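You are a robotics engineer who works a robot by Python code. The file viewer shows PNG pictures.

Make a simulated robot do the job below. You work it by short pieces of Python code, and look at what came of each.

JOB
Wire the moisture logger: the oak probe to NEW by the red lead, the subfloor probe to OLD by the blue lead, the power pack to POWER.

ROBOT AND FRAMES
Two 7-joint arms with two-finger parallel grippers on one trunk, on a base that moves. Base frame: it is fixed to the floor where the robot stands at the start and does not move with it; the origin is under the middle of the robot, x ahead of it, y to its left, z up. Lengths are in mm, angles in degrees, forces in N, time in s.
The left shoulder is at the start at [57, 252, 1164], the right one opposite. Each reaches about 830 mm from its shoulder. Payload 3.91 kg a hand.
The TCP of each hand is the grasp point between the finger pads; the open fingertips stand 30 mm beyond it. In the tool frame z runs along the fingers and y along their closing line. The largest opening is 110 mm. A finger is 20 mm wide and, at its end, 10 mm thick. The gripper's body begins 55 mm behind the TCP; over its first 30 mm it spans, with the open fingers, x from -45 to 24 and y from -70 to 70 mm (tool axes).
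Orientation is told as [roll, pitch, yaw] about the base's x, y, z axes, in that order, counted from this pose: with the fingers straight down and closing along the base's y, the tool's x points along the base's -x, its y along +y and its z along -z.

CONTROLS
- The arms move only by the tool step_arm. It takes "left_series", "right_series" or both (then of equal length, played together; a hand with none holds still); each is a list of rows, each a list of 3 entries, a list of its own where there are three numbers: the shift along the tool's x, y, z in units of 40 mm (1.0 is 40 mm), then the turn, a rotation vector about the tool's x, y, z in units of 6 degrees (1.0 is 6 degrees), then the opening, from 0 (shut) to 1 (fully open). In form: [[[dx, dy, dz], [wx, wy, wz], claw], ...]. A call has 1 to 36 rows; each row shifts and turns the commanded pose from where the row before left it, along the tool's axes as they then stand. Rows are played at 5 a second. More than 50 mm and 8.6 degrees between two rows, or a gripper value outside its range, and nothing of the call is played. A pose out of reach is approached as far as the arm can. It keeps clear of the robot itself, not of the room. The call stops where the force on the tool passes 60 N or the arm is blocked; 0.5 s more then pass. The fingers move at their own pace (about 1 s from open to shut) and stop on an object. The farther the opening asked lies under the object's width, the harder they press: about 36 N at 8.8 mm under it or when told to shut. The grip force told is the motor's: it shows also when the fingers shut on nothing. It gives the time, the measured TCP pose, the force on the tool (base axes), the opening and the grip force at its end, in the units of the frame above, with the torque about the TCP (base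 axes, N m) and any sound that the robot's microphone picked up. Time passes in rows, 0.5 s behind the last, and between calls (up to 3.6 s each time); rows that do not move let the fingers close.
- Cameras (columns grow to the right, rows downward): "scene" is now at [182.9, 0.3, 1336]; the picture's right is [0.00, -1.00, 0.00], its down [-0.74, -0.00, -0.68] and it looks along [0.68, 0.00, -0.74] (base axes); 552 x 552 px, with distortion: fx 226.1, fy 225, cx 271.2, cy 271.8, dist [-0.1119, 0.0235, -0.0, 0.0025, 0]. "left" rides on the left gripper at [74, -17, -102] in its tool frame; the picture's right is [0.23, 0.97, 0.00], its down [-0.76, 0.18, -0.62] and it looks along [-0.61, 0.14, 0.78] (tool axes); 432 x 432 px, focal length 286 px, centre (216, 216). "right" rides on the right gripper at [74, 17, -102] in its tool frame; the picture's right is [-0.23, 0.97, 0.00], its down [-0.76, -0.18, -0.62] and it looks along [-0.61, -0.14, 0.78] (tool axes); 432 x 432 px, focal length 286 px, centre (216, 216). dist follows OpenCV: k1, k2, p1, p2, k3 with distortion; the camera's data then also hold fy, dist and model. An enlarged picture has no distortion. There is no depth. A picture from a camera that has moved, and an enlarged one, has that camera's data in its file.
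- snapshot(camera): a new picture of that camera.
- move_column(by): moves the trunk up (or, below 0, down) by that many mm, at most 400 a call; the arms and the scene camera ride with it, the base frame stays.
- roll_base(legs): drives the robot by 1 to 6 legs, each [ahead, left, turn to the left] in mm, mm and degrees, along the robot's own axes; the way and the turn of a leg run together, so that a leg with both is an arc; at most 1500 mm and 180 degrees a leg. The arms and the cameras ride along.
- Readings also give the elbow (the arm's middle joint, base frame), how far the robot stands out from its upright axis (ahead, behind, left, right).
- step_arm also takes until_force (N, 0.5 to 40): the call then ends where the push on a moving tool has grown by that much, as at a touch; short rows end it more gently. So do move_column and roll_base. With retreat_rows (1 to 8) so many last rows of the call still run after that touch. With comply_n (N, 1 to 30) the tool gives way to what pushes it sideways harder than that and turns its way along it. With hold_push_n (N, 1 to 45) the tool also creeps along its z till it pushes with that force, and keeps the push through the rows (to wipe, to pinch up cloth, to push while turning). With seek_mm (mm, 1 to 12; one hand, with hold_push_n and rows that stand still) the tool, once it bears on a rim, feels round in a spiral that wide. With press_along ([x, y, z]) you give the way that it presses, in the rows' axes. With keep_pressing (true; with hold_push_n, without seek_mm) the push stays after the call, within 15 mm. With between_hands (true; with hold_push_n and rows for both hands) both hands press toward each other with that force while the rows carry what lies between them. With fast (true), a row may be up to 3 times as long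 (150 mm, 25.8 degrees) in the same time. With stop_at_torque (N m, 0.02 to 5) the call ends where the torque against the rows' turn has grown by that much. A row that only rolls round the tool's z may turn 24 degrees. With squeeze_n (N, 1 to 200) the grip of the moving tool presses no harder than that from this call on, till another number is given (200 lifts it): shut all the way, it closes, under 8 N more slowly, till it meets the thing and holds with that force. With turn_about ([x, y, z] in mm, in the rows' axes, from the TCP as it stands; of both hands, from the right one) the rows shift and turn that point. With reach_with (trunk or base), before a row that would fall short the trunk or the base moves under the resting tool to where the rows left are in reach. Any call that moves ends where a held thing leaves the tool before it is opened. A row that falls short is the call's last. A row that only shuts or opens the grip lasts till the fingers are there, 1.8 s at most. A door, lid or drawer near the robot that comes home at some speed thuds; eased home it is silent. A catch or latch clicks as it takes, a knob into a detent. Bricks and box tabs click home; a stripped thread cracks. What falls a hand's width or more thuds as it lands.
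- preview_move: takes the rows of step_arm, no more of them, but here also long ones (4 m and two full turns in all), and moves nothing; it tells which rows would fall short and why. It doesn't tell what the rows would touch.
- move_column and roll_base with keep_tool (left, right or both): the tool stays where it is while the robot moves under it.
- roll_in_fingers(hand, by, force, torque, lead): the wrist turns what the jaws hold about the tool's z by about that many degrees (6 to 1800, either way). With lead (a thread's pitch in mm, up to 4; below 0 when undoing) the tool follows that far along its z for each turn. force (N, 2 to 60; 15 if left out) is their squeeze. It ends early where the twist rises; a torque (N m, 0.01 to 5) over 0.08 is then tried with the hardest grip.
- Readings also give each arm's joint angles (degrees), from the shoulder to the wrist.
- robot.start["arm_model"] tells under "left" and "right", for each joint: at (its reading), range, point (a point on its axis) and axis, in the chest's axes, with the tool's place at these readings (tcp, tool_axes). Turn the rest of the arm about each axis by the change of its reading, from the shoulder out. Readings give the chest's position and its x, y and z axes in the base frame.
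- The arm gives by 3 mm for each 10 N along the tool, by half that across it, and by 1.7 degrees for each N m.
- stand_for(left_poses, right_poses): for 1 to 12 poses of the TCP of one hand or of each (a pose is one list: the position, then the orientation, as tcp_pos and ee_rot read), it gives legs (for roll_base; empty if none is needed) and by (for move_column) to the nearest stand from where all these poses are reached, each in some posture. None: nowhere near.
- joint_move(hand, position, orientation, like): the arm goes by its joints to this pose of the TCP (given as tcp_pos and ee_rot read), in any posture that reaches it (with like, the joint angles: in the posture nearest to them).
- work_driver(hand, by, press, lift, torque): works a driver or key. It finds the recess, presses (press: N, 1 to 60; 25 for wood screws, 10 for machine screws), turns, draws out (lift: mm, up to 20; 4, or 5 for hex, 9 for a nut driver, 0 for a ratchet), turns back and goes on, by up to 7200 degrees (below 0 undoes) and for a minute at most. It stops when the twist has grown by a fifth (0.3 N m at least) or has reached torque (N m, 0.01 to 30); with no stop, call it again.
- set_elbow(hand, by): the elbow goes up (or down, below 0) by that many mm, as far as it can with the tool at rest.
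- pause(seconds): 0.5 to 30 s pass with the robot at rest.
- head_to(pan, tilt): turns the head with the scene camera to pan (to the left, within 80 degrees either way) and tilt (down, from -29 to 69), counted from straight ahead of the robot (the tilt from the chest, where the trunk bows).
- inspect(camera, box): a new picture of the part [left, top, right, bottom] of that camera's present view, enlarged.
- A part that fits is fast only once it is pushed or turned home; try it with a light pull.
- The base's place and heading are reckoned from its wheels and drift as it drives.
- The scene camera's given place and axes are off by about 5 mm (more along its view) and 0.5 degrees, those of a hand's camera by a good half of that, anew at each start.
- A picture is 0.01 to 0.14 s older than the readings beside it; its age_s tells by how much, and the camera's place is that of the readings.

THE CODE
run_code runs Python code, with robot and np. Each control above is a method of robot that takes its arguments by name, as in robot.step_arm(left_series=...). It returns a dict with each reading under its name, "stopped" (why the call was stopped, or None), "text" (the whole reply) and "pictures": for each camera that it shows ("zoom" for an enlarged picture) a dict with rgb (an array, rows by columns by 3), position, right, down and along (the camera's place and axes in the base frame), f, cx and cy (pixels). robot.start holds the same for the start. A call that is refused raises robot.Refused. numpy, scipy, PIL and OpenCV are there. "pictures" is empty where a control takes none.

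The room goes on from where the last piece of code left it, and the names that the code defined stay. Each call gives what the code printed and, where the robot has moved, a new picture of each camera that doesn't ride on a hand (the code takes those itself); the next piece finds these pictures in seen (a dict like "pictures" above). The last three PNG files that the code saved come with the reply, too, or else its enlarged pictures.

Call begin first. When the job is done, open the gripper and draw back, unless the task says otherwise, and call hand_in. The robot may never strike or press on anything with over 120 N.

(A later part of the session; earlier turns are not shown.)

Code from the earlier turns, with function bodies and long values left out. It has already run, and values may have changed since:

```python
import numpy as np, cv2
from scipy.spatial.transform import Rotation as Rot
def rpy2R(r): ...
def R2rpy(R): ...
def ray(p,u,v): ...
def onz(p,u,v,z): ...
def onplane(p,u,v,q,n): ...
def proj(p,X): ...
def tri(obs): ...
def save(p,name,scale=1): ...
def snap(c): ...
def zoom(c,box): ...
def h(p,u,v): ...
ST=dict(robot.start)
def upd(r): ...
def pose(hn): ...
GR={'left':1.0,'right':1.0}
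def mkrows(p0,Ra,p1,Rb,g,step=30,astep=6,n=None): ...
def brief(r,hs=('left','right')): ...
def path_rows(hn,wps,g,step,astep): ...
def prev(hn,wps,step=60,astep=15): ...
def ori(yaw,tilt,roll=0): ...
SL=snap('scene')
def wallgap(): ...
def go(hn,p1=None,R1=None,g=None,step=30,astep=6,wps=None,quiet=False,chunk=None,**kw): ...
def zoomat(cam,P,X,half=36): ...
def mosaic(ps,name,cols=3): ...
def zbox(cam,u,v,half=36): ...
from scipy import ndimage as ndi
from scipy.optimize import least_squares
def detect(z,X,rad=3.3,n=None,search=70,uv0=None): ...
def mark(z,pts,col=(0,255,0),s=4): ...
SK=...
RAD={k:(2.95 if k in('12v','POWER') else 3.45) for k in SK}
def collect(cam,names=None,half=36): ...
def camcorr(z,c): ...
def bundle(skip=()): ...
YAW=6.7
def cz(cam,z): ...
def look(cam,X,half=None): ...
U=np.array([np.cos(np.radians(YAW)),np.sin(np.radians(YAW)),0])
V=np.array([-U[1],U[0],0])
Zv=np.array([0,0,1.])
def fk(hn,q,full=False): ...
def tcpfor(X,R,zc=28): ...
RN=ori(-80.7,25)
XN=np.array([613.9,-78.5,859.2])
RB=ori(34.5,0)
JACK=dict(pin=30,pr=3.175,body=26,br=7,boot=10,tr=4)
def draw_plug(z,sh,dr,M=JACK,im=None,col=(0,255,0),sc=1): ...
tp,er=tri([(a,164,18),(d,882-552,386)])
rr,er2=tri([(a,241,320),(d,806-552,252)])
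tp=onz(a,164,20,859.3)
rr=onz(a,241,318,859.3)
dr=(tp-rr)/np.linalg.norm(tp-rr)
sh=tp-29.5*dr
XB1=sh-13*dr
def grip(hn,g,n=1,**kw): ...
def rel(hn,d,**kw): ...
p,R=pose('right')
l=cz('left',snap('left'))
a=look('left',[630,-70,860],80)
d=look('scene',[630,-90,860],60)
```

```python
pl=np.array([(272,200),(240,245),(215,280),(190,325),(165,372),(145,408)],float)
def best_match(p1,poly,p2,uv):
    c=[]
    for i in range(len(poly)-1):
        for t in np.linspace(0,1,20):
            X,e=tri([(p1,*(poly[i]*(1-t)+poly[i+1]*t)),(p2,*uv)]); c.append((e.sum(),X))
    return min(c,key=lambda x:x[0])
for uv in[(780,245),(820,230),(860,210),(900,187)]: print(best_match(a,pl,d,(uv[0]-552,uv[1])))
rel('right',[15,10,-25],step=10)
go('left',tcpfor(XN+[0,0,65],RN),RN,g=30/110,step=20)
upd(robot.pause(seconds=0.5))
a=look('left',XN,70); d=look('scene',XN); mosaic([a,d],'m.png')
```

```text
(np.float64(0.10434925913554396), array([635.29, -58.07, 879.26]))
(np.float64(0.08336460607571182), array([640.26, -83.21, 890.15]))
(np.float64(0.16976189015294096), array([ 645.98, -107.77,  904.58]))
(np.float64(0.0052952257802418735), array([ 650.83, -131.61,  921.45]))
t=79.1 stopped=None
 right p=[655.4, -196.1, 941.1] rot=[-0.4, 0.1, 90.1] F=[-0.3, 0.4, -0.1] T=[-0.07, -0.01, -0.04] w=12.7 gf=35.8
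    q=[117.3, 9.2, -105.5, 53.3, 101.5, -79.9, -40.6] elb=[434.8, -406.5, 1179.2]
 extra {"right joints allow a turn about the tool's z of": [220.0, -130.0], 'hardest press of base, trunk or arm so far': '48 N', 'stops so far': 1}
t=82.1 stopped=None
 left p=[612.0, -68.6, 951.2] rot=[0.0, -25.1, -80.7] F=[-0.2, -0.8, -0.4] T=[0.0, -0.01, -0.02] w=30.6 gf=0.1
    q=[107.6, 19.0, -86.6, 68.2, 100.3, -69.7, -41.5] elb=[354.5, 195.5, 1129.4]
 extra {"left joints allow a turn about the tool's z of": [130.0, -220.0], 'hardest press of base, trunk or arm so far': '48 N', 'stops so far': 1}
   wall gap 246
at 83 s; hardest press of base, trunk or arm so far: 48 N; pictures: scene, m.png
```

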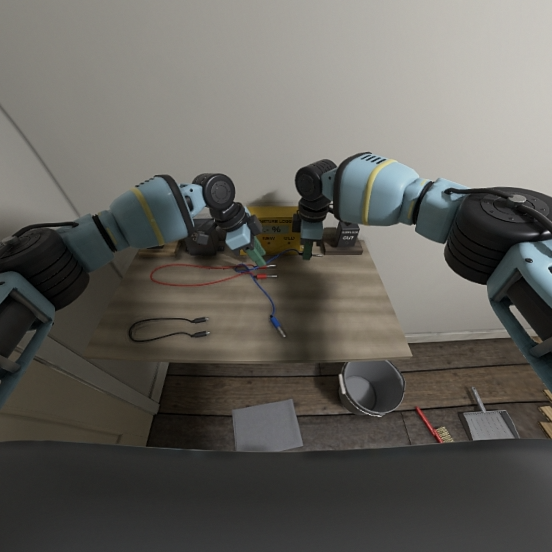

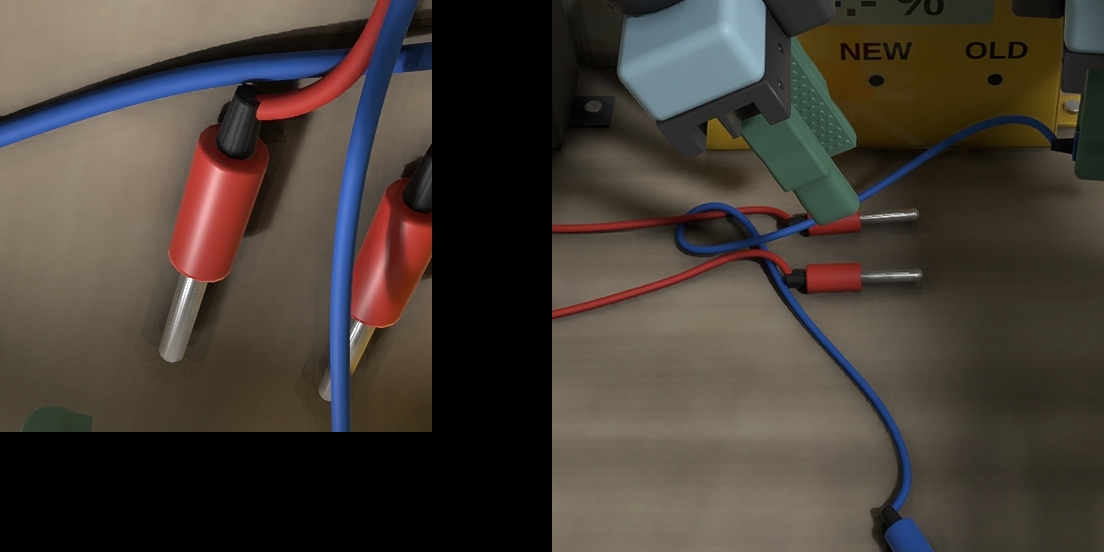

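```python
def frame(dr):
    dr=np.array(dr,float);dr=dr/np.linalg.norm(dr); e1=np.cross(dr,[0,0,1.]);e1/=np.linalg.norm(e1); return dr,e1,np.cross(dr,e1)
def dirv(yaw,pit=0): y,p=np.radians([yaw,pit]); return np.array([np.cos(y)*np.cos(p),np.sin(y)*np.cos(p),np.sin(p)])
def angs(d): d=np.array(d)/np.linalg.norm(d); return np.degrees([np.arctan2(d[1],d[0]),np.arcsin(d[2])])
def sil(z,sh,dr,M):
    # silhouette samples: 3D point, outward 3D normal, part
    dr,e1,e2=frame(dr); out=[]; o=np.array(z['position'])
    w=o-sh; ax=w@dr; w=w-ax*dr; D=np.linalg.norm(w); w=w/D; s=np.cross(dr,w)
    for s0,s1,r,part,n in[(1.5,M['pin']-2,M['pr'],'pin',max(6,int(M['pin']/2))),(-M['body']+1,-1,M['br'],'body',12)]:
        ca=r/D; sa=np.sqrt(1-ca*ca)
        for t in np.linspace(s0,s1,n):
            for sg in(1,-1):
                nn=ca*w+sg*sa*s; out.append((sh+t*dr+r*nn,nn,part))
    for t,sg in[(0,1),(-M['body'],-1)]:
        facing=(ax-t)*sg>0
        for k in np.radians([-60,-48,-36,36,48,60]):
            nn=np.cos(k)*(-w if facing else w)+np.sin(k)*s
            out.append((sh+t*dr+M['br']*nn,sg*dr if not facing else nn*0.5+sg*dr*0.5,'end',np.cross(dr,nn)))
    return out
def feat(z,col):
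    g=cv2.GaussianBlur(np.asarray(z['rgb']).astype(np.float32),(0,0),0.7); s=g.sum(2)+30
    if col=='red': return (g[...,0]-g[...,1])/s*3
    if col=='blue': return (g[...,2]-g[...,0])/s*3
    return -np.log(s/3)
def pinfeat(z):
    g=cv2.GaussianBlur(np.asarray(z['rgb']).astype(np.float32),(0,0),0.7); return np.log(g+12)
def fitplug(zs,sh,dr,col,M=JACK,zfix=None,usepin=True,srch=(2.5,1.5,0.8,0.5),fitdims=False,pitch0=None,verbose=True):
    x=np.r_[sh,angs(dr)]; M=dict(M)
    if fitdims: x=np.r_[x,M['br'],M['body'],M['pr']]
    def MM(x): return dict(M,br=x[5],body=x[6],pr=x[7]) if fitdims else M
    F=[feat(z,col) for z in zs]; PF=[pinfeat(z) for z in zs]; pts=[]
    for sr in srch:
        con=[]; pts=[[] for z in zs]
        for iz,z in enumerate(zs):
            H,W=F[iz].shape
            for j,e in enumerate(sil(z,x[:3],dirv(*x[3:5]),MM(x))):
                X,nn,part=e[:3]
                if part=='pin' and not usepin: continue
                p=proj(z,X); tg=proj(z,X+0.1*(e[3] if part=='end' else dirv(*x[3:5])))-p; tg/=np.linalg.norm(tg); n2=np.array([-tg[1],tg[0]])
                if part=='end': ref=p-proj(z,x[:3]-MM(x)['body']/2*dirv(*x[3:5]))
                else: ref=proj(z,X+nn)-p
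                if n2@ref<0:n2=-n2
                ppm=z['f']/((X-z['position'])@z['along']); L=max(2.0,sr*ppm)
                ts=np.arange(-L-1,L+1.01,0.25); Q=p[None]+ts[:,None]*n2
                if Q.min()<1 or Q[:,0].max()>W-2 or Q[:,1].max()>H-2: continue
                if part=='pin':
                    v=np.stack([ndi.map_coordinates(PF[iz][...,c],[Q[:,1],Q[:,0]],order=1) for c in range(3)],1); gr=np.linalg.norm(v[8:]-v[:-8],axis=1); th=0.15
                else:
                    v=ndi.map_coordinates(F[iz],[Q[:,1],Q[:,0]],order=1); gr=-(v[8:]-v[:-8]); th=0.12
                i=gr.argmax()
                if gr[i]<th or i==0 or i==len(gr)-1: continue
                q=Q[i+4]; con.append((iz,j,q,n2,ppm)); pts[iz].append(q)
        def res(y):
            S=[sil(z,y[:3],dirv(*y[3:5]),MM(y)) for z in zs]
            r=[(proj(zs[iz],S[iz][j][0])-q)@n2/ppm/0.2 for iz,j,q,n2,ppm in con]
            r+=list((y[:3]-sh)/10)
            if zfix is not None: r+=[(y[2]-zfix)/0.1]*4
            if pitch0 is not None: r+=[(y[4]-pitch0)/0.3]*4
            return np.array(r)
        s=least_squares(res,x,loss='cauchy'); x=s.x
    if verbose: print('fit sh',x[:3],'yaw,pitch',x[3:5],x[5:],'n',[len(p) for p in pts],'med',np.median(np.abs(s.fun))*0.2)
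    ims=[]
    for z,P in zip(zs,pts):
        im=draw_plug(z,x[:3],dirv(*x[3:5]),MM(x))
        for q in P: cv2.circle(im,(int(q[0]*16),int(q[1]*16)),16,(255,255,0),-1,cv2.LINE_AA,4)
        ims.append(im)
    return x[:3],dirv(*x[3:5]),ims
sh,dr,ims=fitplug([a,d],XN+12.5*dirv(-80.7),dirv(-80.7),'red',fitdims=True); mosaic(ims,'m.png')
```

```text
fit sh [615.72 -92.01 857.7 ] yaw,pitch [-81.56   0.7 ] [ 6.77 27.05  3.09] n [58, 50] med 0.0751752564715189
at 83 s; hardest press of base, trunk or arm so far: 48 N; pictures: m.png
```

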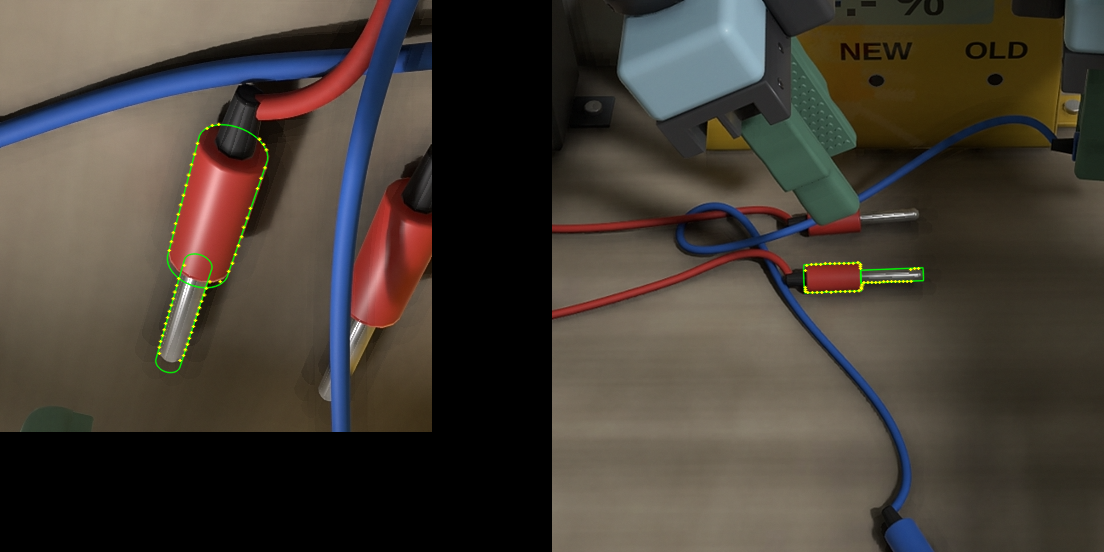

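```python
JACK.update(br=6.85,body=26.3)
XN=np.array([615.6,-91.5,857])-13.2*dirv(-81.5); RN=ori(-81.5,25)
def settle(hn,p,R,tol=0.7,n=3):
    for i in range(n):
        pc,Rc=pose(hn)
        if np.linalg.norm(pc-p)<tol and np.degrees(np.linalg.norm(Rot.from_matrix(Rc.T@R).as_rotvec()))<0.4: break
        go(hn,p,R,quiet=True)
    print(hn,'err',pose(hn)[0]-p,Rot.from_matrix(pose(hn)[1]@R.T).as_rotvec(degrees=True))
go('left',tcpfor(XN+[0,0,16],RN),RN,g=24/110,step=12,quiet=True); upd(robot.pause(seconds=0.5)); settle('left',tcpfor(XN+[0,0,16],RN),RN)
a=look('left',XN,60); d=look('scene',XN); mosaic([a,d],'m.png')
```

```text
left err [-0.3  -0.66  0.22] [ 0.66 -0.36 -0.19]
at 86 s; hardest press of base, trunk or arm so far: 48 N; pictures: scene, m.png
```

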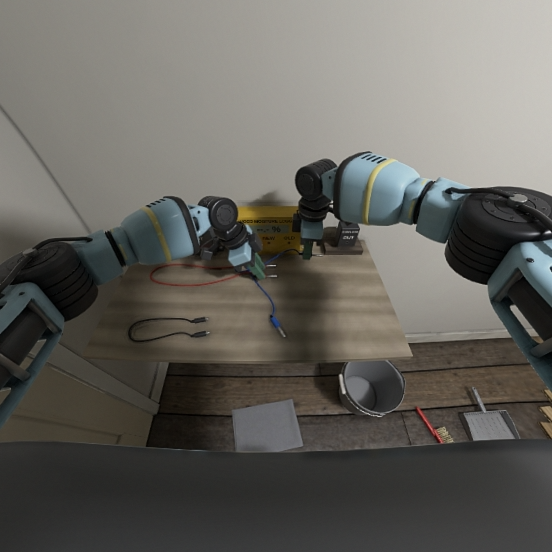

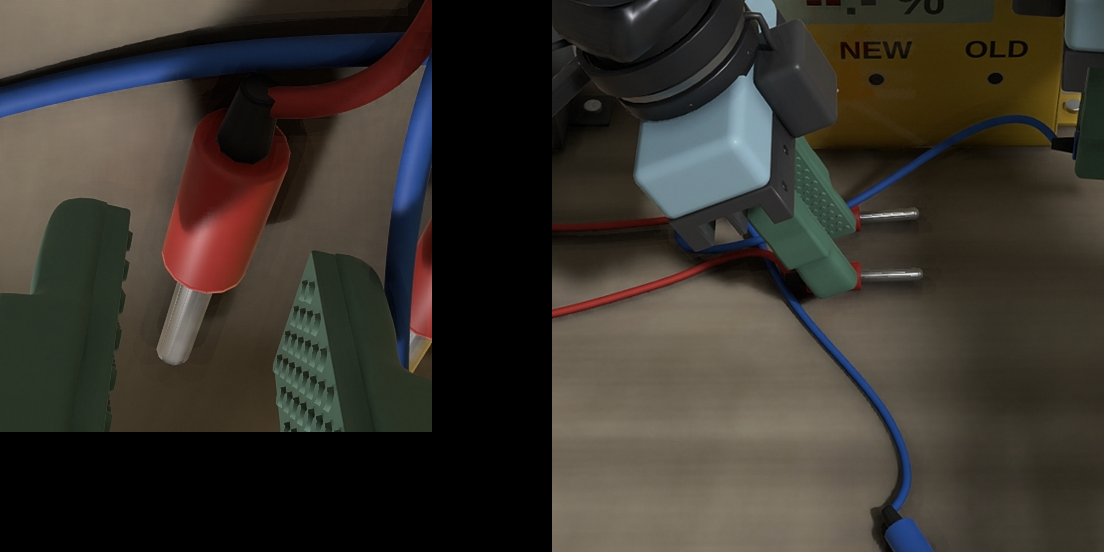

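```python
r=go('left',tcpfor(XN+[0,0,-5],RN),RN,step=2,until_force=3)
print(pose('left')[0]-tcpfor(XN,RN))
```

```text
t=88.8 stopped=stopped in row 11 (left hand): the force on the tool changed by as much as was asked; the commanded pose now lies on the row's line, as far along as the tool got
 left p=[611.8, -66.1, 879.7] rot=[-0.1, -24.9, -81.1] F=[-1.1, 0.1, 0.5] T=[0.01, 0.0, 0.02] w=24.5 gf=0.1
    q=[102.0, 17.8, -88.8, 64.8, 98.4, -64.5, -45.6] elb=[349.2, 186.4, 1096.6]
 extra {"left joints allow a turn about the tool's z of": [120.0, -220.0], 'hardest press of base, trunk or arm so far': '48 N', 'stops so far': 1, 'stopped in row 11 (left hand)': "the force on the tool changed by as much as was asked; the commanded pose now lies on the row's line, as far along as the tool got"}
   wall gap 255
[-0.1   0.64 -2.68]
at 89 s; hardest press of base, trunk or arm so far: 48 N; pictures: scene
```

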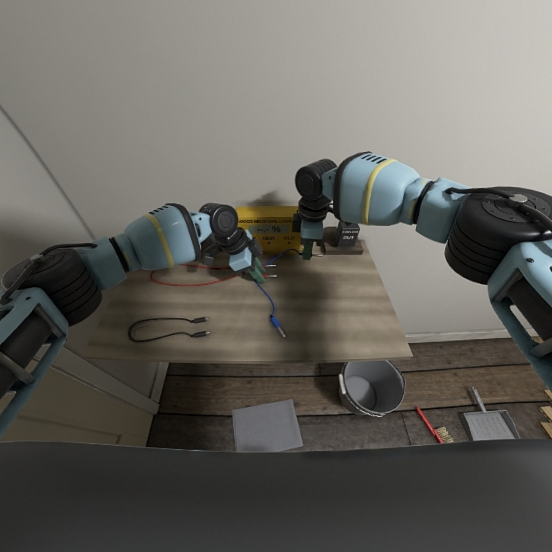

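```python
rel('left',[0,0,0.8],quiet=True)
grip('left',0,2)
rel('left',[-8,0,25],step=5,quiet=True)
rel('left',[-35,10,35],step=10)
upd(robot.pause(seconds=0.5))
p,R=pose('left'); X=p+26*R[:,2]; a=look('left',X,60); d=look('scene',X,60); mosaic([a,d],'m.png')
```

```text
t=90.1 stopped=None
 left p=[612.3, -66.5, 883.0] rot=[-0.1, -24.9, -81.1] F=[0.3, -0.5, -0.3] T=[-0.02, 0.0, 0.01] w=12.6 gf=35.8
    q=[102.1, 17.8, -88.8, 64.9, 98.4, -64.6, -45.5] elb=[349.2, 186.4, 1096.6]
 extra {'left_mean force': [0.11, 0.31, 0.0], 'right_mean force': [-0.17, -0.3, -0.37], "left joints allow a turn about the tool's z of": [120.0, -220.0], 'hardest press of base, trunk or arm so far': '48 N', 'stops so far': 1}
t=93.4 stopped=None
 left p=[568.7, -55.5, 942.6] rot=[-0.1, -24.9, -81.1] F=[0.1, 1.0, 0.5] T=[-0.02, -0.02, 0.01] w=12.6 gf=36.0
    q=[106.4, 26.7, -86.9, 82.6, 97.4, -67.9, -35.1] elb=[332.5, 235.2, 1124.8]
 extra {"left joints allow a turn about the tool's z of": [130.0, -210.0], 'hardest press of base, trunk or arm so far': '48 N', 'stops so far': 1}
   wall gap 204
at 94 s; hardest press of base, trunk or arm so far: 48 N; pictures: scene, m.png
```

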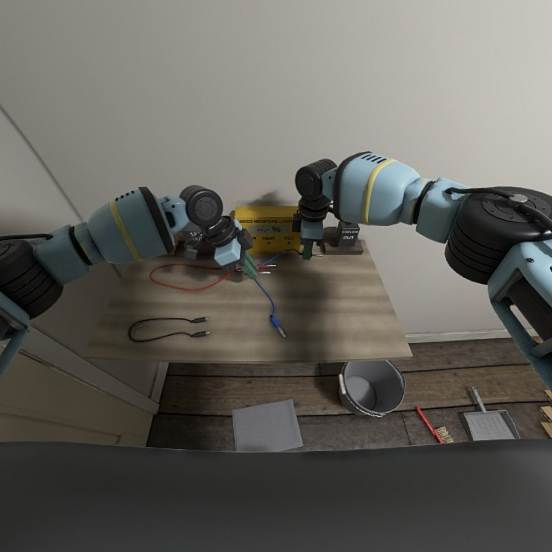

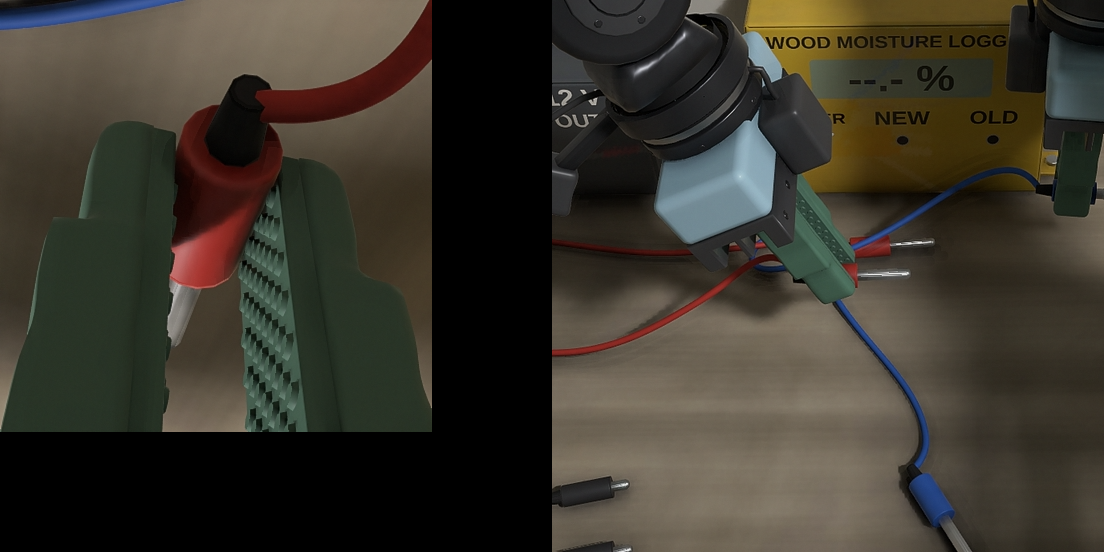

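```python
print('handle',onplane(SL,205,335,[314,505,0],V),onplane(SL,165,378,[314,455,0],V),onplane(SL,215,358,[314,455,0],V))
RI=ori(YAW,25)
def plug_in_tool(hn,sh,dr):
    p,R=pose(hn); return R.T@(sh-p),R.T@dr
p,R=pose('left'); sh0=p+28.7*R[:,2]+13.2*dirv(-81.1)
sh,dr,ims=fitplug([a,d],sh0,dirv(-81.1),'red',srch=(1.5,1,0.6)); print(plug_in_tool('left',sh,dr))
go('left',wps=[([570,80,960],ori(-45,25)),(tcpfor(SK['oak']-85*U+[0,-30,20],RI),RI)],step=18,astep=4)
upd(robot.pause(seconds=0.5))
l=cz('left',snap('left')); mosaic(ims+[l],'m.png')
```

```text
handle [ 261.69  498.85 1019.6 ] [ 152.04  435.97 1006.14] [261.73 448.86 988.34]
fit sh [572.14 -80.04 915.2 ] yaw,pitch [-80.09  -3.82] [] n [37, 20] med 0.1259618700718821
(array([-10.98,  -0.33,  35.19]), array([-0.88,  0.02,  0.48]))
t=99.6 stopped=None
 left p=[573.8, 227.8, 945.2] rot=[-0.6, -24.9, 6.7] F=[-1.3, 1.1, -1.2] T=[0.04, 0.02, -0.02] w=12.6 gf=36.7
    q=[109.5, 55.9, -91.6, 95.0, 70.4, -65.6, 43.3] elb=[220.5, 359.8, 1144.3]
 extra {"left joints allow a turn about the tool's z of": [220.0, -130.0], 'hardest press of base, trunk or arm so far': '48 N', 'stops so far': 1}
   wall gap 67
at 100 s; hardest press of base, trunk or arm so far: 48 N; pictures: scene, m.png
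```

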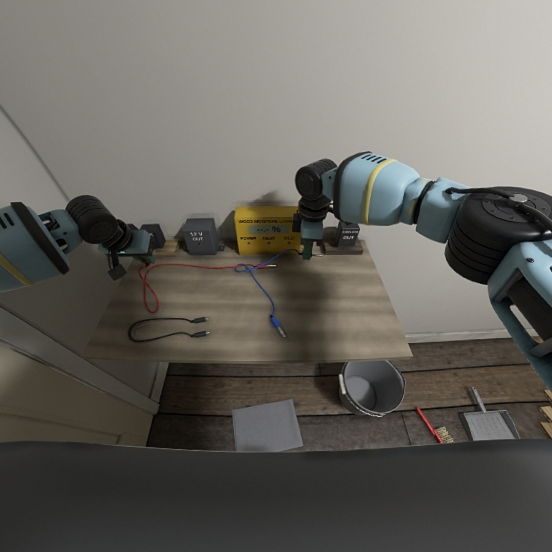

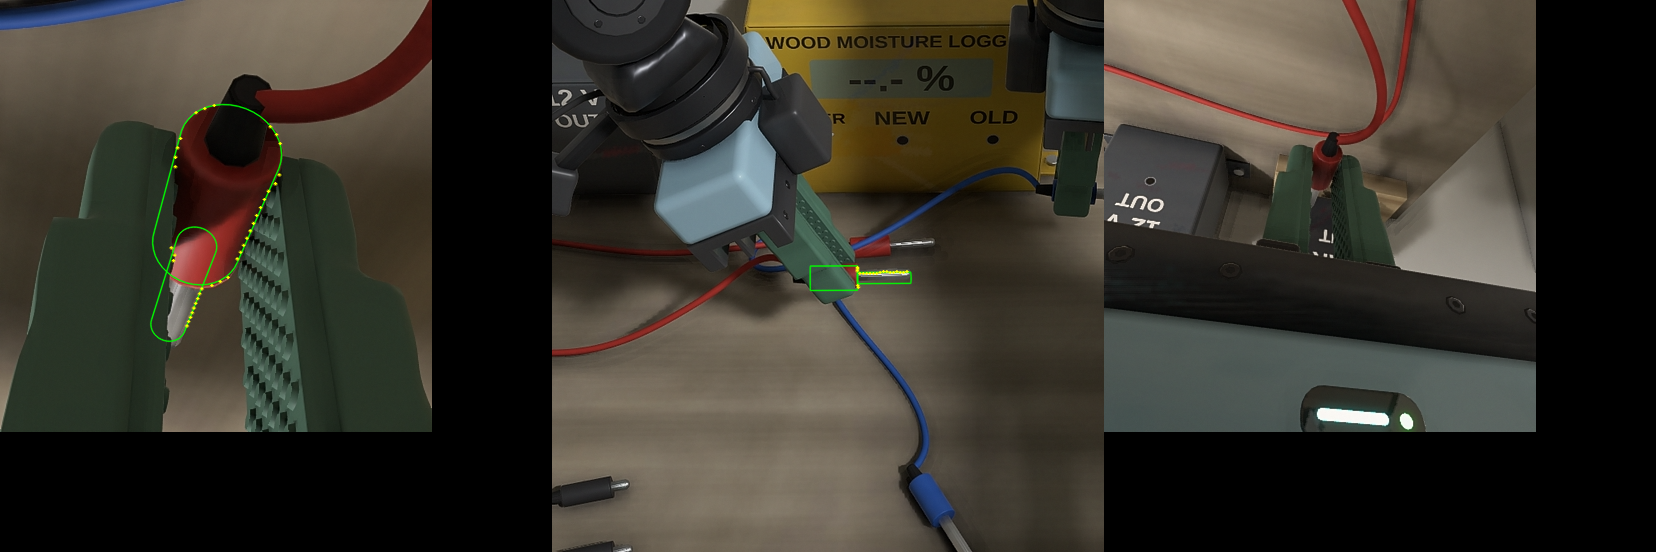

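```python
go('right',wps=[([640,-200,965],ori(90,0)),([540,-160,965],ori(50,0)),([452,-60,930],ori(15,0)),([452,-60,888],ori(15,0))],step=15,astep=4,quiet=True)
r=go('right',[452,-60,876],ori(15,0),step=2,until_force=2.5)
grip('right',30/110,2)
rel('right',[0,0,70],step=15,quiet=True)
go('right',[560,20,985],ori(75,25),g=1.0,step=20)
upd(robot.pause(seconds=0.5))
b=cz('right',snap('right')); save(b,'r.png',2)
```

```text
t=107.3 stopped=stopped in row 6 (right hand): the force on the tool changed by as much as was asked; the commanded pose now lies on the row's line, as far along as the tool got
 right p=[452.5, -60.4, 881.8] rot=[-0.2, 0.3, 14.8] F=[-0.7, -0.7, -0.2] T=[-0.02, 0.0, 0.0] w=12.7 gf=35.9
    q=[119.2, -1.8, -112.9, 84.5, 98.1, -67.8, 75.7] elb=[425.0, -345.4, 1186.3]
 extra {"right joints allow a turn about the tool's z of": [100.0, -240.0], 'hardest press of base, trunk or arm so far': '48 N', 'stops so far': 1, 'stopped in row 6 (right hand)': "the force on the tool changed by as much as was asked; the commanded pose now lies on the row's line, as far along as the tool got"}
t=108.0 stopped=None
 right p=[450.2, -58.3, 881.4] rot=[-0.2, 0.3, 14.8] F=[0.4, 0.4, -0.8] T=[0.01, 0.0, -0.02] w=29.5 gf=0.0
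    q=[119.2, -1.8, -112.9, 84.8, 98.0, -67.8, 75.9] elb=[425.5, -343.0, 1184.2]
 extra {'left_mean force': [0.15, -0.19, -0.43], 'right_mean force': [-0.23, -0.28, 0.05], "right joints allow a turn about the tool's z of": [100.0, -240.0], 'hardest press of base, trunk or arm so far': '48 N', 'stops so far': 1}
t=112.0 stopped=None
 right p=[561.2, 22.0, 984.5] rot=[-0.2, -25.4, 75.1] F=[-0.9, 0.7, -0.6] T=[0.02, 0.0, 0.04] w=109.9 gf=0.0
    q=[117.5, -2.1, -97.5, 65.4, 97.0, -59.2, -1.5] elb=[422.3, -343.6, 1182.3]
 extra {"right joints allow a turn about the tool's z of": [180.0, -170.0], 'hardest press of base, trunk or arm so far': '48 N', 'stops so far': 1}
at 113 s; hardest press of base, trunk or arm so far: 48 N; pictures: scene, r.png
```

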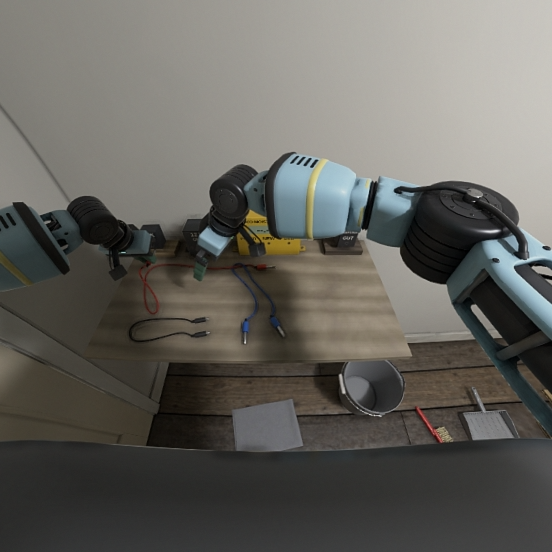

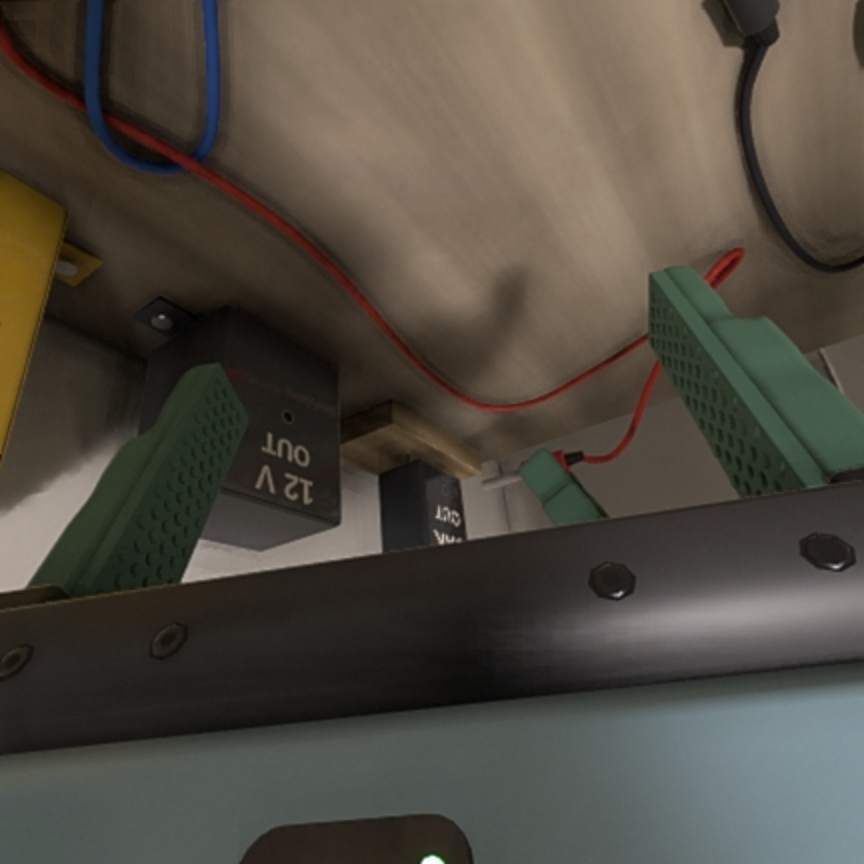

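```python
HS={'left':(np.array([-11.5,0,34.6]),np.array([-np.cos(np.radians(26)),0,np.sin(np.radians(26))]))}
def plug_now(hn):
    p,R=pose(hn); return p+R@HS[hn][0],R@HS[hn][1]
def aim(hn,sock,gap,M=JACK,ax=None):
    # TCP pose that puts the pin tip `gap` mm before the socket, pin along ax
    ax=U if ax is None else ax
    s,dv=HS[hn]; R=pose(hn)[1]; R=Rot.align_vectors([ax,np.cross(Zv,ax)],[dv,[0,1,0]],weights=[1000,1])[0].as_matrix()
    return np.array(sock)-(gap+M['pin'])*ax-R@s,R
p,R=aim('left',SK['oak'],12); print(p,R2rpy(R))
go('left',p,R,step=10)
go('right',[565,85,925],ori(70,38),step=15)
upd(robot.pause(seconds=1))
sh,dr=plug_now('left'); X=sh+15*dr
a=look('left',X,50); b=look('right',X,40); d=look('scene',X)
sh,dr,ims=fitplug([a,b,d],sh,dr,'red',srch=(2,1.2,0.7)); print(plug_in_tool('left',sh,dr))
ims=[mark(i,[proj(z,SK['oak'])],(255,0,255)) for i,z in zip(ims,(a,b,d))]
mosaic(ims,'m.png'); mosaic([a,b,d],'n.png')
```

```text
[601.78 261.47 927.08] [ -0.  -26.    6.7]
t=114.4 stopped=None
 left p=[600.5, 262.3, 927.4] rot=[0.1, -26.0, 6.8] F=[0.6, 0.6, 0.3] T=[0.02, -0.02, 0.01] w=12.6 gf=35.5
    q=[107.6, 53.7, -92.4, 85.2, 71.5, -60.7, 36.8] elb=[229.4, 349.9, 1141.0]
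 extra {"left joints allow a turn about the tool's z of": [210.0, -140.0], 'hardest press of base, trunk or arm so far': '48 N', 'stops so far': 1}
   wall gap 77
t=116.2 stopped=None
 right p=[561.7, 83.9, 926.0] rot=[-0.1, -38.1, 70.3] F=[0.4, 0.1, -0.5] T=[-0.02, 0.03, -0.03] w=109.9 gf=0.1
    q=[109.0, -8.1, -100.7, 59.2, 86.9, -41.1, 6.5] elb=[413.7, -306.9, 1131.8]
 extra {"right joints allow a turn about the tool's z of": [170.0, -170.0], 'hardest press of base, trunk or arm so far': '48 N', 'stops so far': 1}
fit sh [624.1  263.37 902.49] yaw,pitch [10.64 -0.57] [] n [31, 45, 16] med 0.17344168851917224
(array([-10.59,  -1.62,  32.77]), array([-0.89,  0.07,  0.45]))
at 117 s; hardest press of base, trunk or arm so far: 48 N; pictures: scene, m.png, n.png
```

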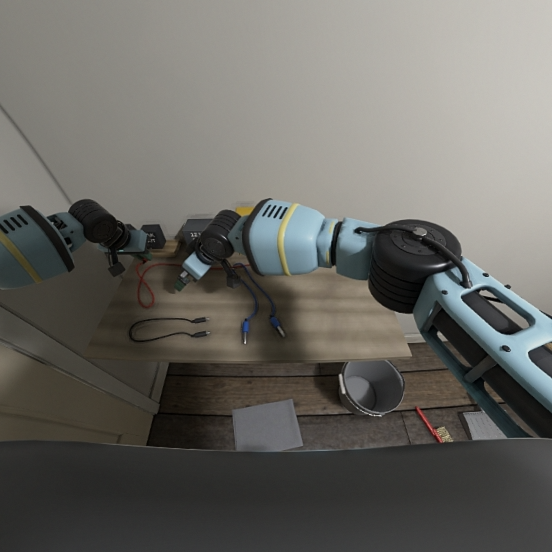

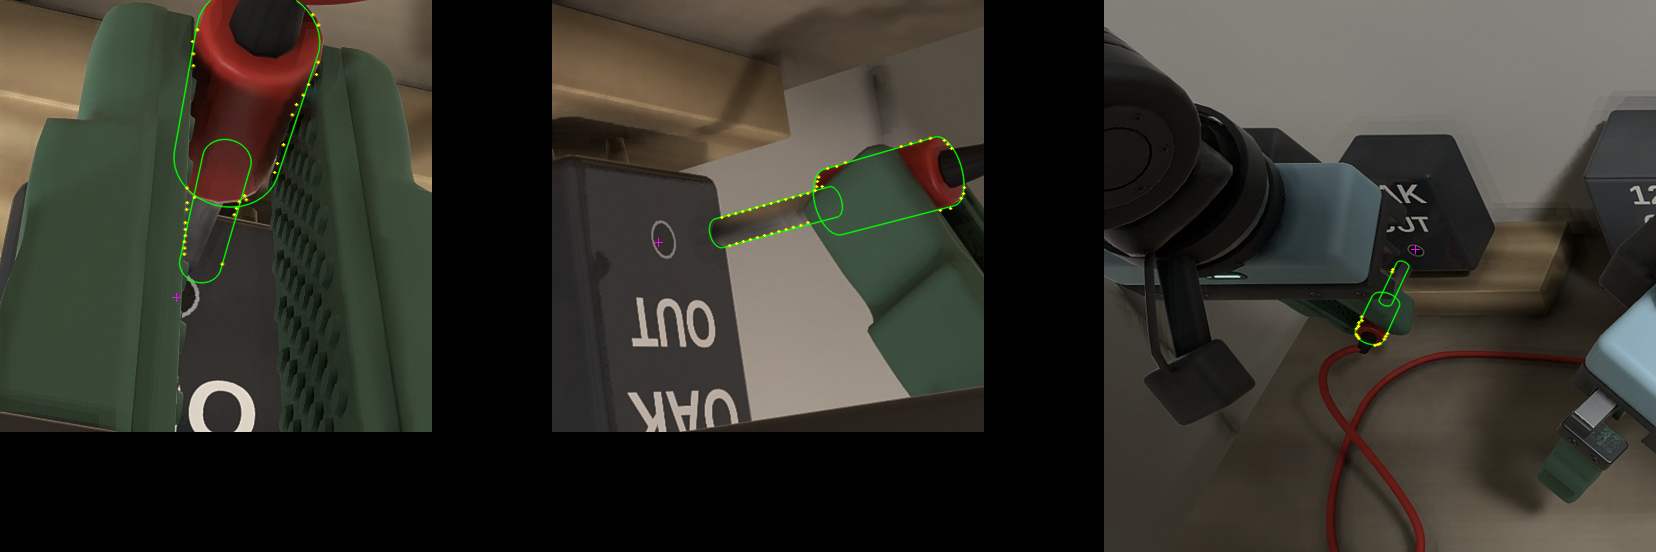

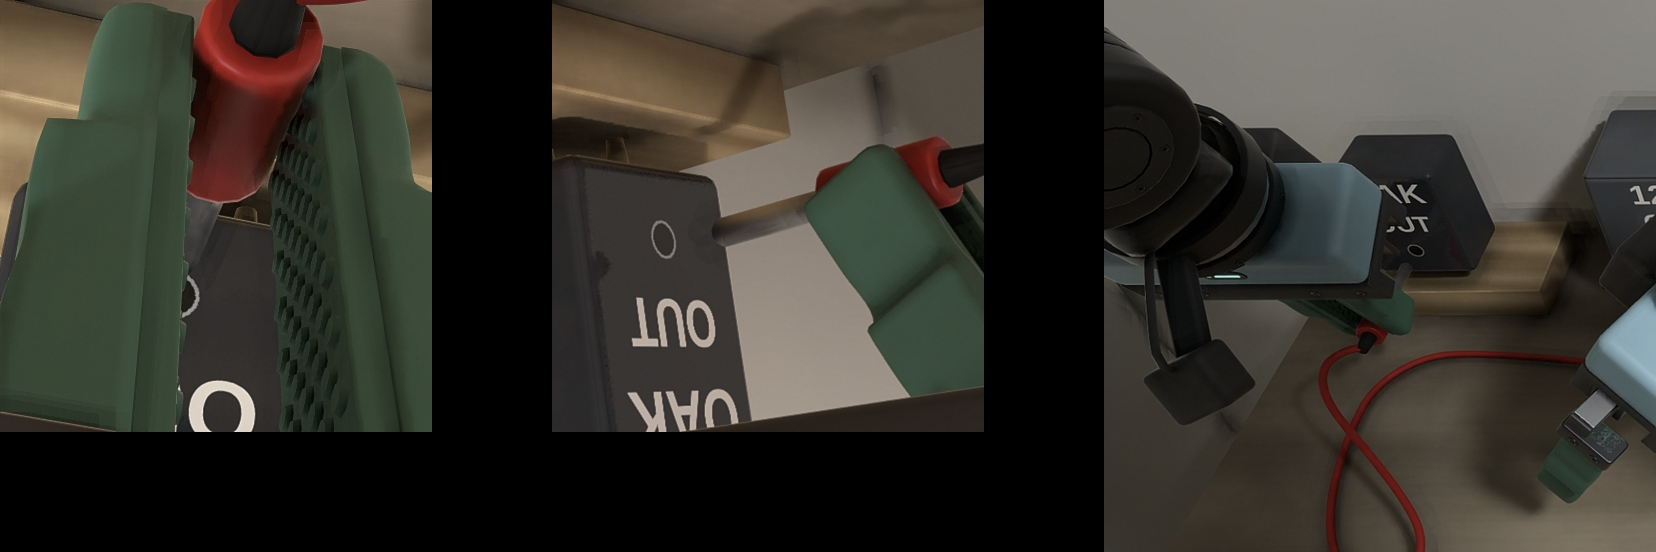

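```python
def occluded(o,X,hn):
    p,R=pose(hn); w=ST[hn+'_width']/2; a=R.T@(o-p); b=R.T@(X-p); d=b-a
    boxes=[((-45,-70,-120),(25,70,-54))]
    for sg in(1,-1):
        y=sorted([sg*(w-0.9),sg*(w+10.5)]); boxes.append(((-10.8,y[0],-60),(10.8,y[1],30.8)))
        y=sorted([sg*(w-0.9),sg*(w+17)]); boxes.append(((-10.8,y[0],-60),(10.8,y[1],10)))
    for lo,hi in boxes:
        with np.errstate(divide='ignore',invalid='ignore'):
            t1=(np.array(lo)-a)/d; t2=(np.array(hi)-a)/d
        if max(np.minimum(t1,t2).max(),0)<min(np.maximum(t1,t2).min(),1): return True
    return False
def register(z,k,minsc=0.55,search=25):
    u,v,sc,r=detect(z,SK[k],RAD[k],search=search); c=proj(z,SK[k]); d=(SK[k]-z['position'])@z['along']
    print('  reg',k,'score %.2f'%sc,'shift mm',(np.array([u,v])-c)*d/z['f'])
    if sc<minsc: return z
    q=dict(z); q['position']=z['position']-((u-c[0])*z['right']+(v-c[1])*z['down'])*d/z['f']; return q
def fithand(hn,zs,col,M=JACK,srch=(2,1.2,0.7),usepin=None,ysig=0.3):
    p,R=pose(hn); s0,d0=HS[hn]; x0=np.r_[s0,np.degrees(np.arctan2(d0[2],abs(d0[0]))),0]; x=x0.copy(); sg=np.sign(d0[0])
    def PL(x):
        a,b=np.radians(x[3:5]); return p+R@x[:3],R@np.array([sg*np.cos(a)*np.cos(b),np.sin(b),np.sin(a)*np.cos(b)])
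    F=[feat(z,col) for z in zs]; PF=[pinfeat(z) for z in zs]
    for sr in srch:
        con=[]; pts=[[] for z in zs]; sh,dr=PL(x)
        for iz,z in enumerate(zs):
            H,W=F[iz].shape
            for j,e in enumerate(sil(z,sh,dr,M)):
                X,nn,part=e[:3]
                if part=='pin' and usepin is not None and not usepin[iz]: continue
                if occluded(z['position'],X,hn) or occluded(z['position'],X-0.6*nn,hn): continue
                if part=='pin':
                    w=z['position']-X; ax=w@dr; t=(X-sh)@dr
                    if ax<0:
                        Y=X+w*t/(-ax)-sh
                        if np.linalg.norm(Y-(Y@dr)*dr)<M['br']+0.5: continue
                pp=proj(z,X); tg=proj(z,X+0.1*(e[3] if part=='end' else dr))-pp; tg/=np.linalg.norm(tg); n2=np.array([-tg[1],tg[0]])
                ref=pp-proj(z,sh-M['body']/2*dr) if part=='end' else proj(z,X+nn)-pp
                if n2@ref<0:n2=-n2
                ppm=z['f']/((X-z['position'])@z['along']); L=max(2.0,sr*ppm)
                ts=np.arange(-L-1,L+1.01,0.25); Q=pp[None]+ts[:,None]*n2
                if Q.min()<1 or Q[:,0].max()>W-2 or Q[:,1].max()>H-2: continue
                if part=='pin' or col=='black':
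                    v=np.stack([ndi.map_coordinates(PF[iz][...,c],[Q[:,1],Q[:,0]],order=1) for c in range(3)],1); gr=np.linalg.norm(v[8:]-v[:-8],axis=1); th=0.1
                else:
                    v=ndi.map_coordinates(F[iz],[Q[:,1],Q[:,0]],order=1); gr=-(v[8:]-v[:-8]); th=0.12
                i=gr.argmax()
                if gr[i]<th or i==0 or i==len(gr)-1: continue
                con.append((iz,j,Q[i+4],n2,ppm)); pts[iz].append(Q[i+4])
        def res(y):
            S=[sil(z,*PL(y),M) for z in zs]
            r=[(proj(zs[iz],S[iz][j][0])-q)@n2/ppm/0.2 for iz,j,q,n2,ppm in con]
            return np.array(r+[y[1]/ysig/3]*9+[y[4]/0.3/3]*9+list((y-x0)/5))
        s=least_squares(res,x,loss='cauchy'); x=s.x
    sh,dr=PL(x); print('inhand',x,'n',[len(q) for q in pts],'med %.2f'%(np.median(np.abs(s.fun[:len(con)]))*0.2))
    ims=[]
    for z,P in zip(zs,pts):
        im=draw_plug(z,sh,dr,M)
        for q in P: cv2.circle(im,(int(q[0]*16),int(q[1]*16)),16,(255,255,0),-1,cv2.LINE_AA,4)
        ims.append(im)
    return (x[:3],R.T@dr),ims
def report(hn,k,M=JACK):
    sh,dr=plug_now(hn); tip=sh+M['pin']*dr; e=tip-SK[k]
    print('tip rel socket: along %.2f left %.2f up %.2f'%(e@U,e@V,e[2]),' yaw/pitch',angs(dr)-[YAW,0])
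HS['left']=(np.array([-11,0,34.]),HS['left'][1])
b2=register(b,'oak'); d2=register(d,'oak',search=10); a2=register(a,'oak',minsc=9)
hs,ims=fithand('left',[a2,b2,d2],'red',usepin=[0,1,0]); HS['left']=hs; report('left','oak')
mosaic([mark(i,[proj(z,SK['oak'])],(255,0,255)) for i,z in zip(ims,(a2,b2,d2))],'m.png')
# face heading of the probe, from its bottom edge
print(onz(b2,0,156,onplane(b2,160,176,SK['oak'],U)[2]),onz(b2,25,166,onplane(b2,160,176,SK['oak'],U)[2]),onplane(b2,160,176,SK['oak'],U),onplane(b2,25,166,SK['oak'],U))
```

```text
reg oak score 0.65 shift mm [ 1.13 -0.7 ]
  reg oak score 1.07 shift mm [0.01 0.66]
  reg oak score 0.43 shift mm [ 0.54 -0.37]
inhand [-12.25   0.02  33.62  25.41   0.02] n [0, 30, 1] med 0.11
tip rel socket: along -13.26 left 1.02 up 1.74  yaw/pitch [0.17 0.59]
[676.34 240.22 884.38] [678.32 252.8  884.38] [666.13 292.24 884.38] [671.98 242.48 887.27]
at 117 s; hardest press of base, trunk or arm so far: 48 N; pictures: m.png
```

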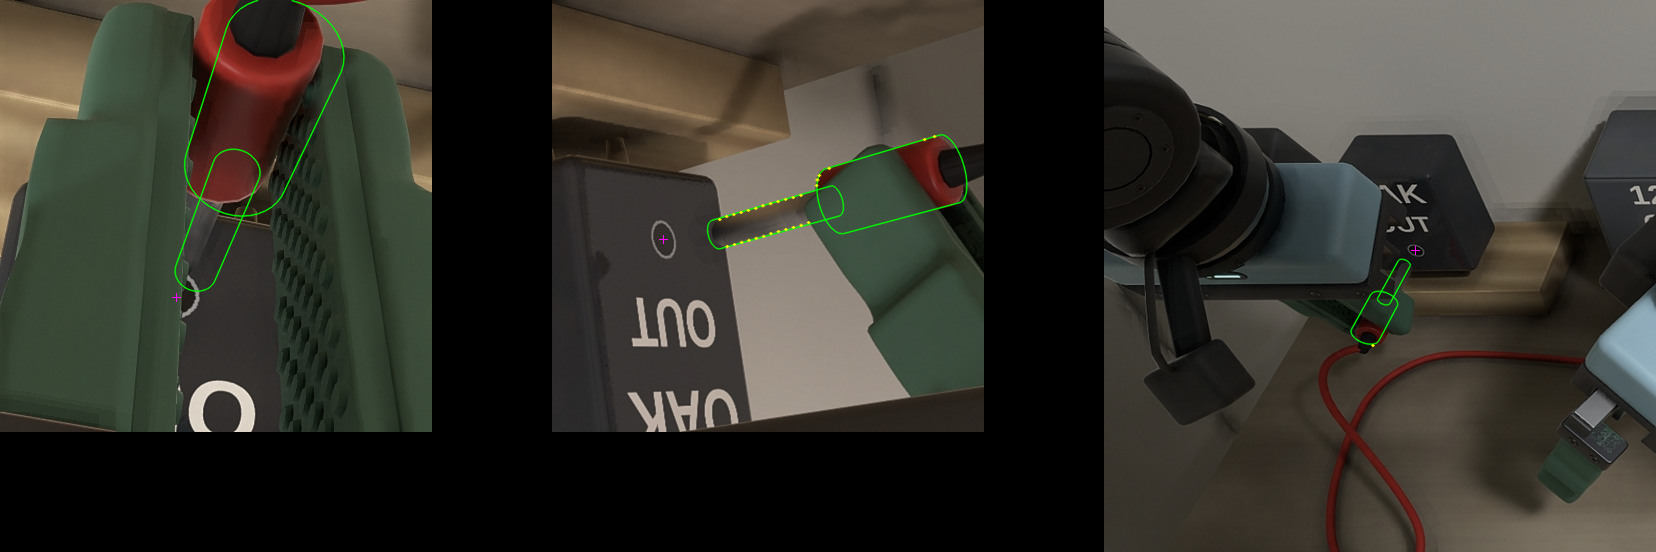

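```python
import inspect as _i
def occluded(o,X,hn,y0=0):
    p,R=pose(hn); p=p+y0*R[:,1]; w=ST[hn+'_width']/2; a=R.T@(o-p); b=R.T@(X-p); d=b-a
    boxes=[((-45,-70,-120),(25,70,-54))]
    for sg in(1,-1):
        y=sorted([sg*(w-0.3),sg*(w+10.5)]); boxes.append(((-10.8,y[0],-60),(10.8,y[1],30.8)))
        y=sorted([sg*(w-0.3),sg*(w+17)]); boxes.append(((-10.8,y[0],-60),(10.8,y[1],10)))
    for lo,hi in boxes:
        with np.errstate(divide='ignore',invalid='ignore'):
            t1=(np.array(lo)-a)/d; t2=(np.array(hi)-a)/d
        if max(np.minimum(t1,t2).max(),0)<min(np.maximum(t1,t2).min(),1): return True
    return False
def fithand(hn,zs,col,M=JACK,srch=(2,1.2,0.7),usepin=None,ysig=2.0,yawsig=0.5):
    p,R=pose(hn); s0,d0=HS[hn]; x0=np.r_[s0,np.degrees(np.arctan2(d0[2],abs(d0[0]))),0]; x=x0.copy(); sg=np.sign(d0[0])
    def PL(x):
        a,b=np.radians(x[3:5]); return p+R@x[:3],R@np.array([sg*np.cos(a)*np.cos(b),np.sin(b),np.sin(a)*np.cos(b)])
    F=[feat(z,col) for z in zs]; PF=[pinfeat(z) for z in zs]
    for sr in srch:
        con=[]; pts=[[] for z in zs]; sh,dr=PL(x)
        for iz,z in enumerate(zs):
            H,W=F[iz].shape
            for j,e in enumerate(sil(z,sh,dr,M)):
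                X,nn,part=e[:3]
                if part=='pin' and usepin is not None and not usepin[iz]: continue
                rad=X-sh-((X-sh)@dr)*dr; rad/=np.linalg.norm(rad)
                if occluded(z['position'],X-(1.2*rad if part!='pin' else -0.5*rad),hn,x[1]): continue
                if part=='pin':
                    w=z['position']-X; ax=w@dr; t=(X-sh)@dr
                    if ax<0:
                        Y=X+w*t/(-ax)-sh
                        if np.linalg.norm(Y-(Y@dr)*dr)<M['br']+0.5: continue
                pp=proj(z,X); tg=proj(z,X+0.1*(e[3] if part=='end' else dr))-pp; tg/=np.linalg.norm(tg); n2=np.array([-tg[1],tg[0]])
                ref=pp-proj(z,sh-M['body']/2*dr) if part=='end' else proj(z,X+nn)-pp
                if n2@ref<0:n2=-n2
                ppm=z['f']/((X-z['position'])@z['along']); L=max(2.0,sr*ppm)
                ts=np.arange(-L-1,L+1.01,0.25); Q=pp[None]+ts[:,None]*n2
                if Q.min()<1 or Q[:,0].max()>W-2 or Q[:,1].max()>H-2: continue
                if part=='pin' or col=='black':
                    v=np.stack([ndi.map_coordinates(PF[iz][...,c],[Q[:,1],Q[:,0]],order=1) for c in range(3)],1); gr=np.linalg.norm(v[8:]-v[:-8],axis=1); th=0.1
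                else:
                    v=ndi.map_coordinates(F[iz],[Q[:,1],Q[:,0]],order=1); gr=-(v[8:]-v[:-8]); th=0.12
                i=gr.argmax()
                if gr[i]<th or i==0 or i==len(gr)-1: continue
                con.append((iz,j,Q[i+4],n2,ppm)); pts[iz].append(Q[i+4])
        def res(y):
            S=[sil(z,*PL(y),M) for z in zs]
            r=[(proj(zs[iz],S[iz][j][0])-q)@n2/ppm/0.2 for iz,j,q,n2,ppm in con]
            return np.array(r+[(y[1]-x0[1])/ysig/3]*9+[y[4]/yawsig/3]*9+list((y-x0)/5))
        s=least_squares(res,x,loss='cauchy'); x=s.x
    sh,dr=PL(x); print('inhand',x,'n',[len(q) for q in pts],'med %.2f'%(np.median(np.abs(s.fun[:len(con)]))*0.2))
    ims=[]
    for z,P in zip(zs,pts):
        im=draw_plug(z,sh,dr,M)
        for q in P: cv2.circle(im,(int(q[0]*16),int(q[1]*16)),16,(255,255,0),-1,cv2.LINE_AA,4)
        ims.append(im)
    return (x[:3],R.T@dr),ims
def draw_sock(im,z,k,col=(255,0,255)):
    t=np.linspace(0,2*np.pi,50); P=[proj(z,SK[k]+(RAD[k]+0.3)*(np.cos(a)*V+np.sin(a)*Zv)) for a in t]
    for q in P[::2]: cv2.circle(im,(int(q[0]*16),int(q[1]*16)),10,col,-1,cv2.LINE_AA,4)
    return im
# shift the hand so that the whole socket shows between the fingers
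p,R=aim('left',SK['oak']-4*V+[0,0,-3],12); go('left',p,R,quiet=True); upd(robot.pause(seconds=1))
HS['left'][0][1]=-1.5
sh,dr=plug_now('left'); X=sh+15*dr
a=look('left',sh+3*dr,55); b=look('right',X,36)
a2=register(a,'oak'); b2=register(b,'oak')
hs,ims=fithand('left',[a2,b2],'red'); HS['left']=hs; report('left','oak')
mosaic([draw_sock(i,z,'oak') for i,z in zip(ims,(a2,b2))],'m.png')
```

```text
reg oak score 0.92 shift mm [-0.06  0.02]
  reg oak score 0.67 shift mm [ 1.08 -0.62]
inhand [-10.93  -2.2   31.63  25.58  -0.2 ] n [31, 25] med 0.10
tip rel socket: along -14.20 left -6.75 up -2.41  yaw/pitch [-0.6  -0.08]
at 119 s; hardest press of base, trunk or arm so far: 48 N; pictures: scene, m.png
```

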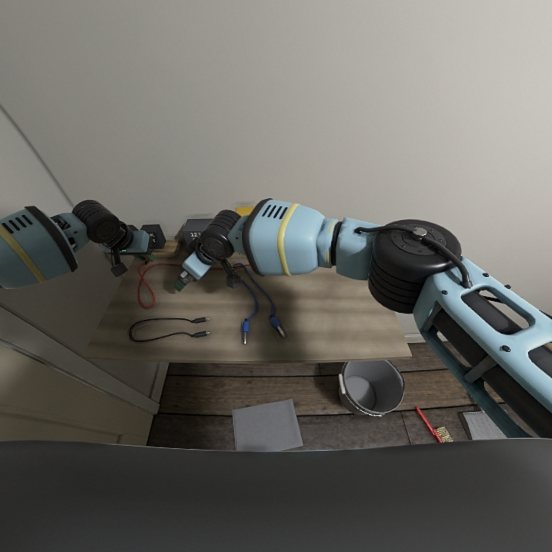

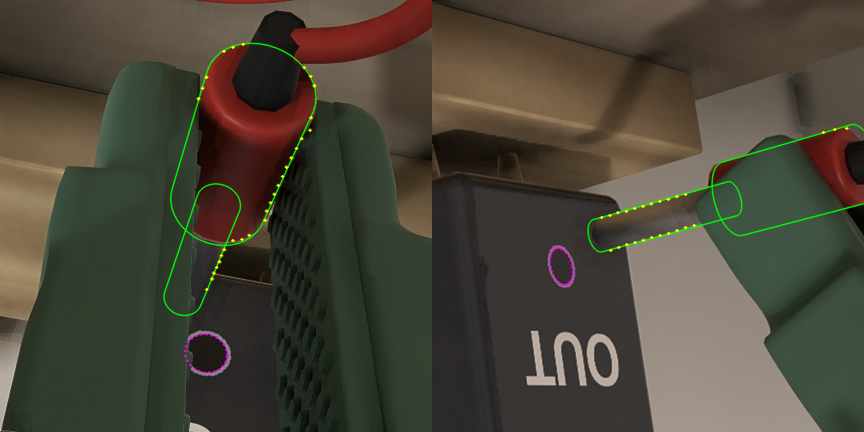

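```python
def approach(hn,k,gap,M=JACK,off=(0,0,0),tol=0.5):
    p,R=aim(hn,SK[k]+np.array(off,float),gap,M)
    go(hn,p,R,step=6,quiet=True); upd(robot.pause(seconds=0.6))
    for i in range(3):
        pc,Rc=pose(hn); tip=pc+Rc@(HS[hn][0]+M['pin']*HS[hn][1]); e=tip-(SK[k]+np.array(off,float)-gap*U)
        if np.hypot(e@V,e[2])<tol and abs(e@U)<1.5: break
        go(hn,pc-e,Rc,quiet=True); upd(robot.pause(seconds=0.6))
    report(hn,k,M)
def views(hn,k,M=JACK,hs=(55,36)):
    other='right' if hn=='left' else 'left'
    sh,dr=plug_now(hn)
    a=look(hn,sh+3*dr,hs[0]); b=look(other,sh+(M['pin']-15)*dr,hs[1]); d=look('scene',sh+15*dr)
    return a,b,d
approach('left','oak',4)
a,b,d=views('left','oak')
b2=register(b,'oak'); d2=register(d,'oak',search=8)
hs,ims=fithand('left',[a,b2],'red'); old=HS['left']; HS['left']=hs; report('left','oak')
ims.append(draw_plug(d2,*plug_now('left')))
mosaic([draw_sock(i,z,'oak') for i,z in zip(ims,(a,b2,d2))],'m.png'); mosaic([a,b,d],'n.png')
```

```text
tip rel socket: along -4.92 left -0.25 up -0.21  yaw/pitch [-0.05 -0.08]
  reg oak score 0.66 shift mm [ 1.07 -0.65]
  reg oak score 1.00 shift mm [-0.23  0.5 ]
inhand [-11.04  -1.19  32.2   25.58  -0.19] n [34, 27] med 0.10
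tip rel socket: along -4.57 left 0.77 up -0.68  yaw/pitch [-0.05 -0.08]
at 121 s; hardest press of base, trunk or arm so far: 48 N; pictures: scene, m.png, n.png
```

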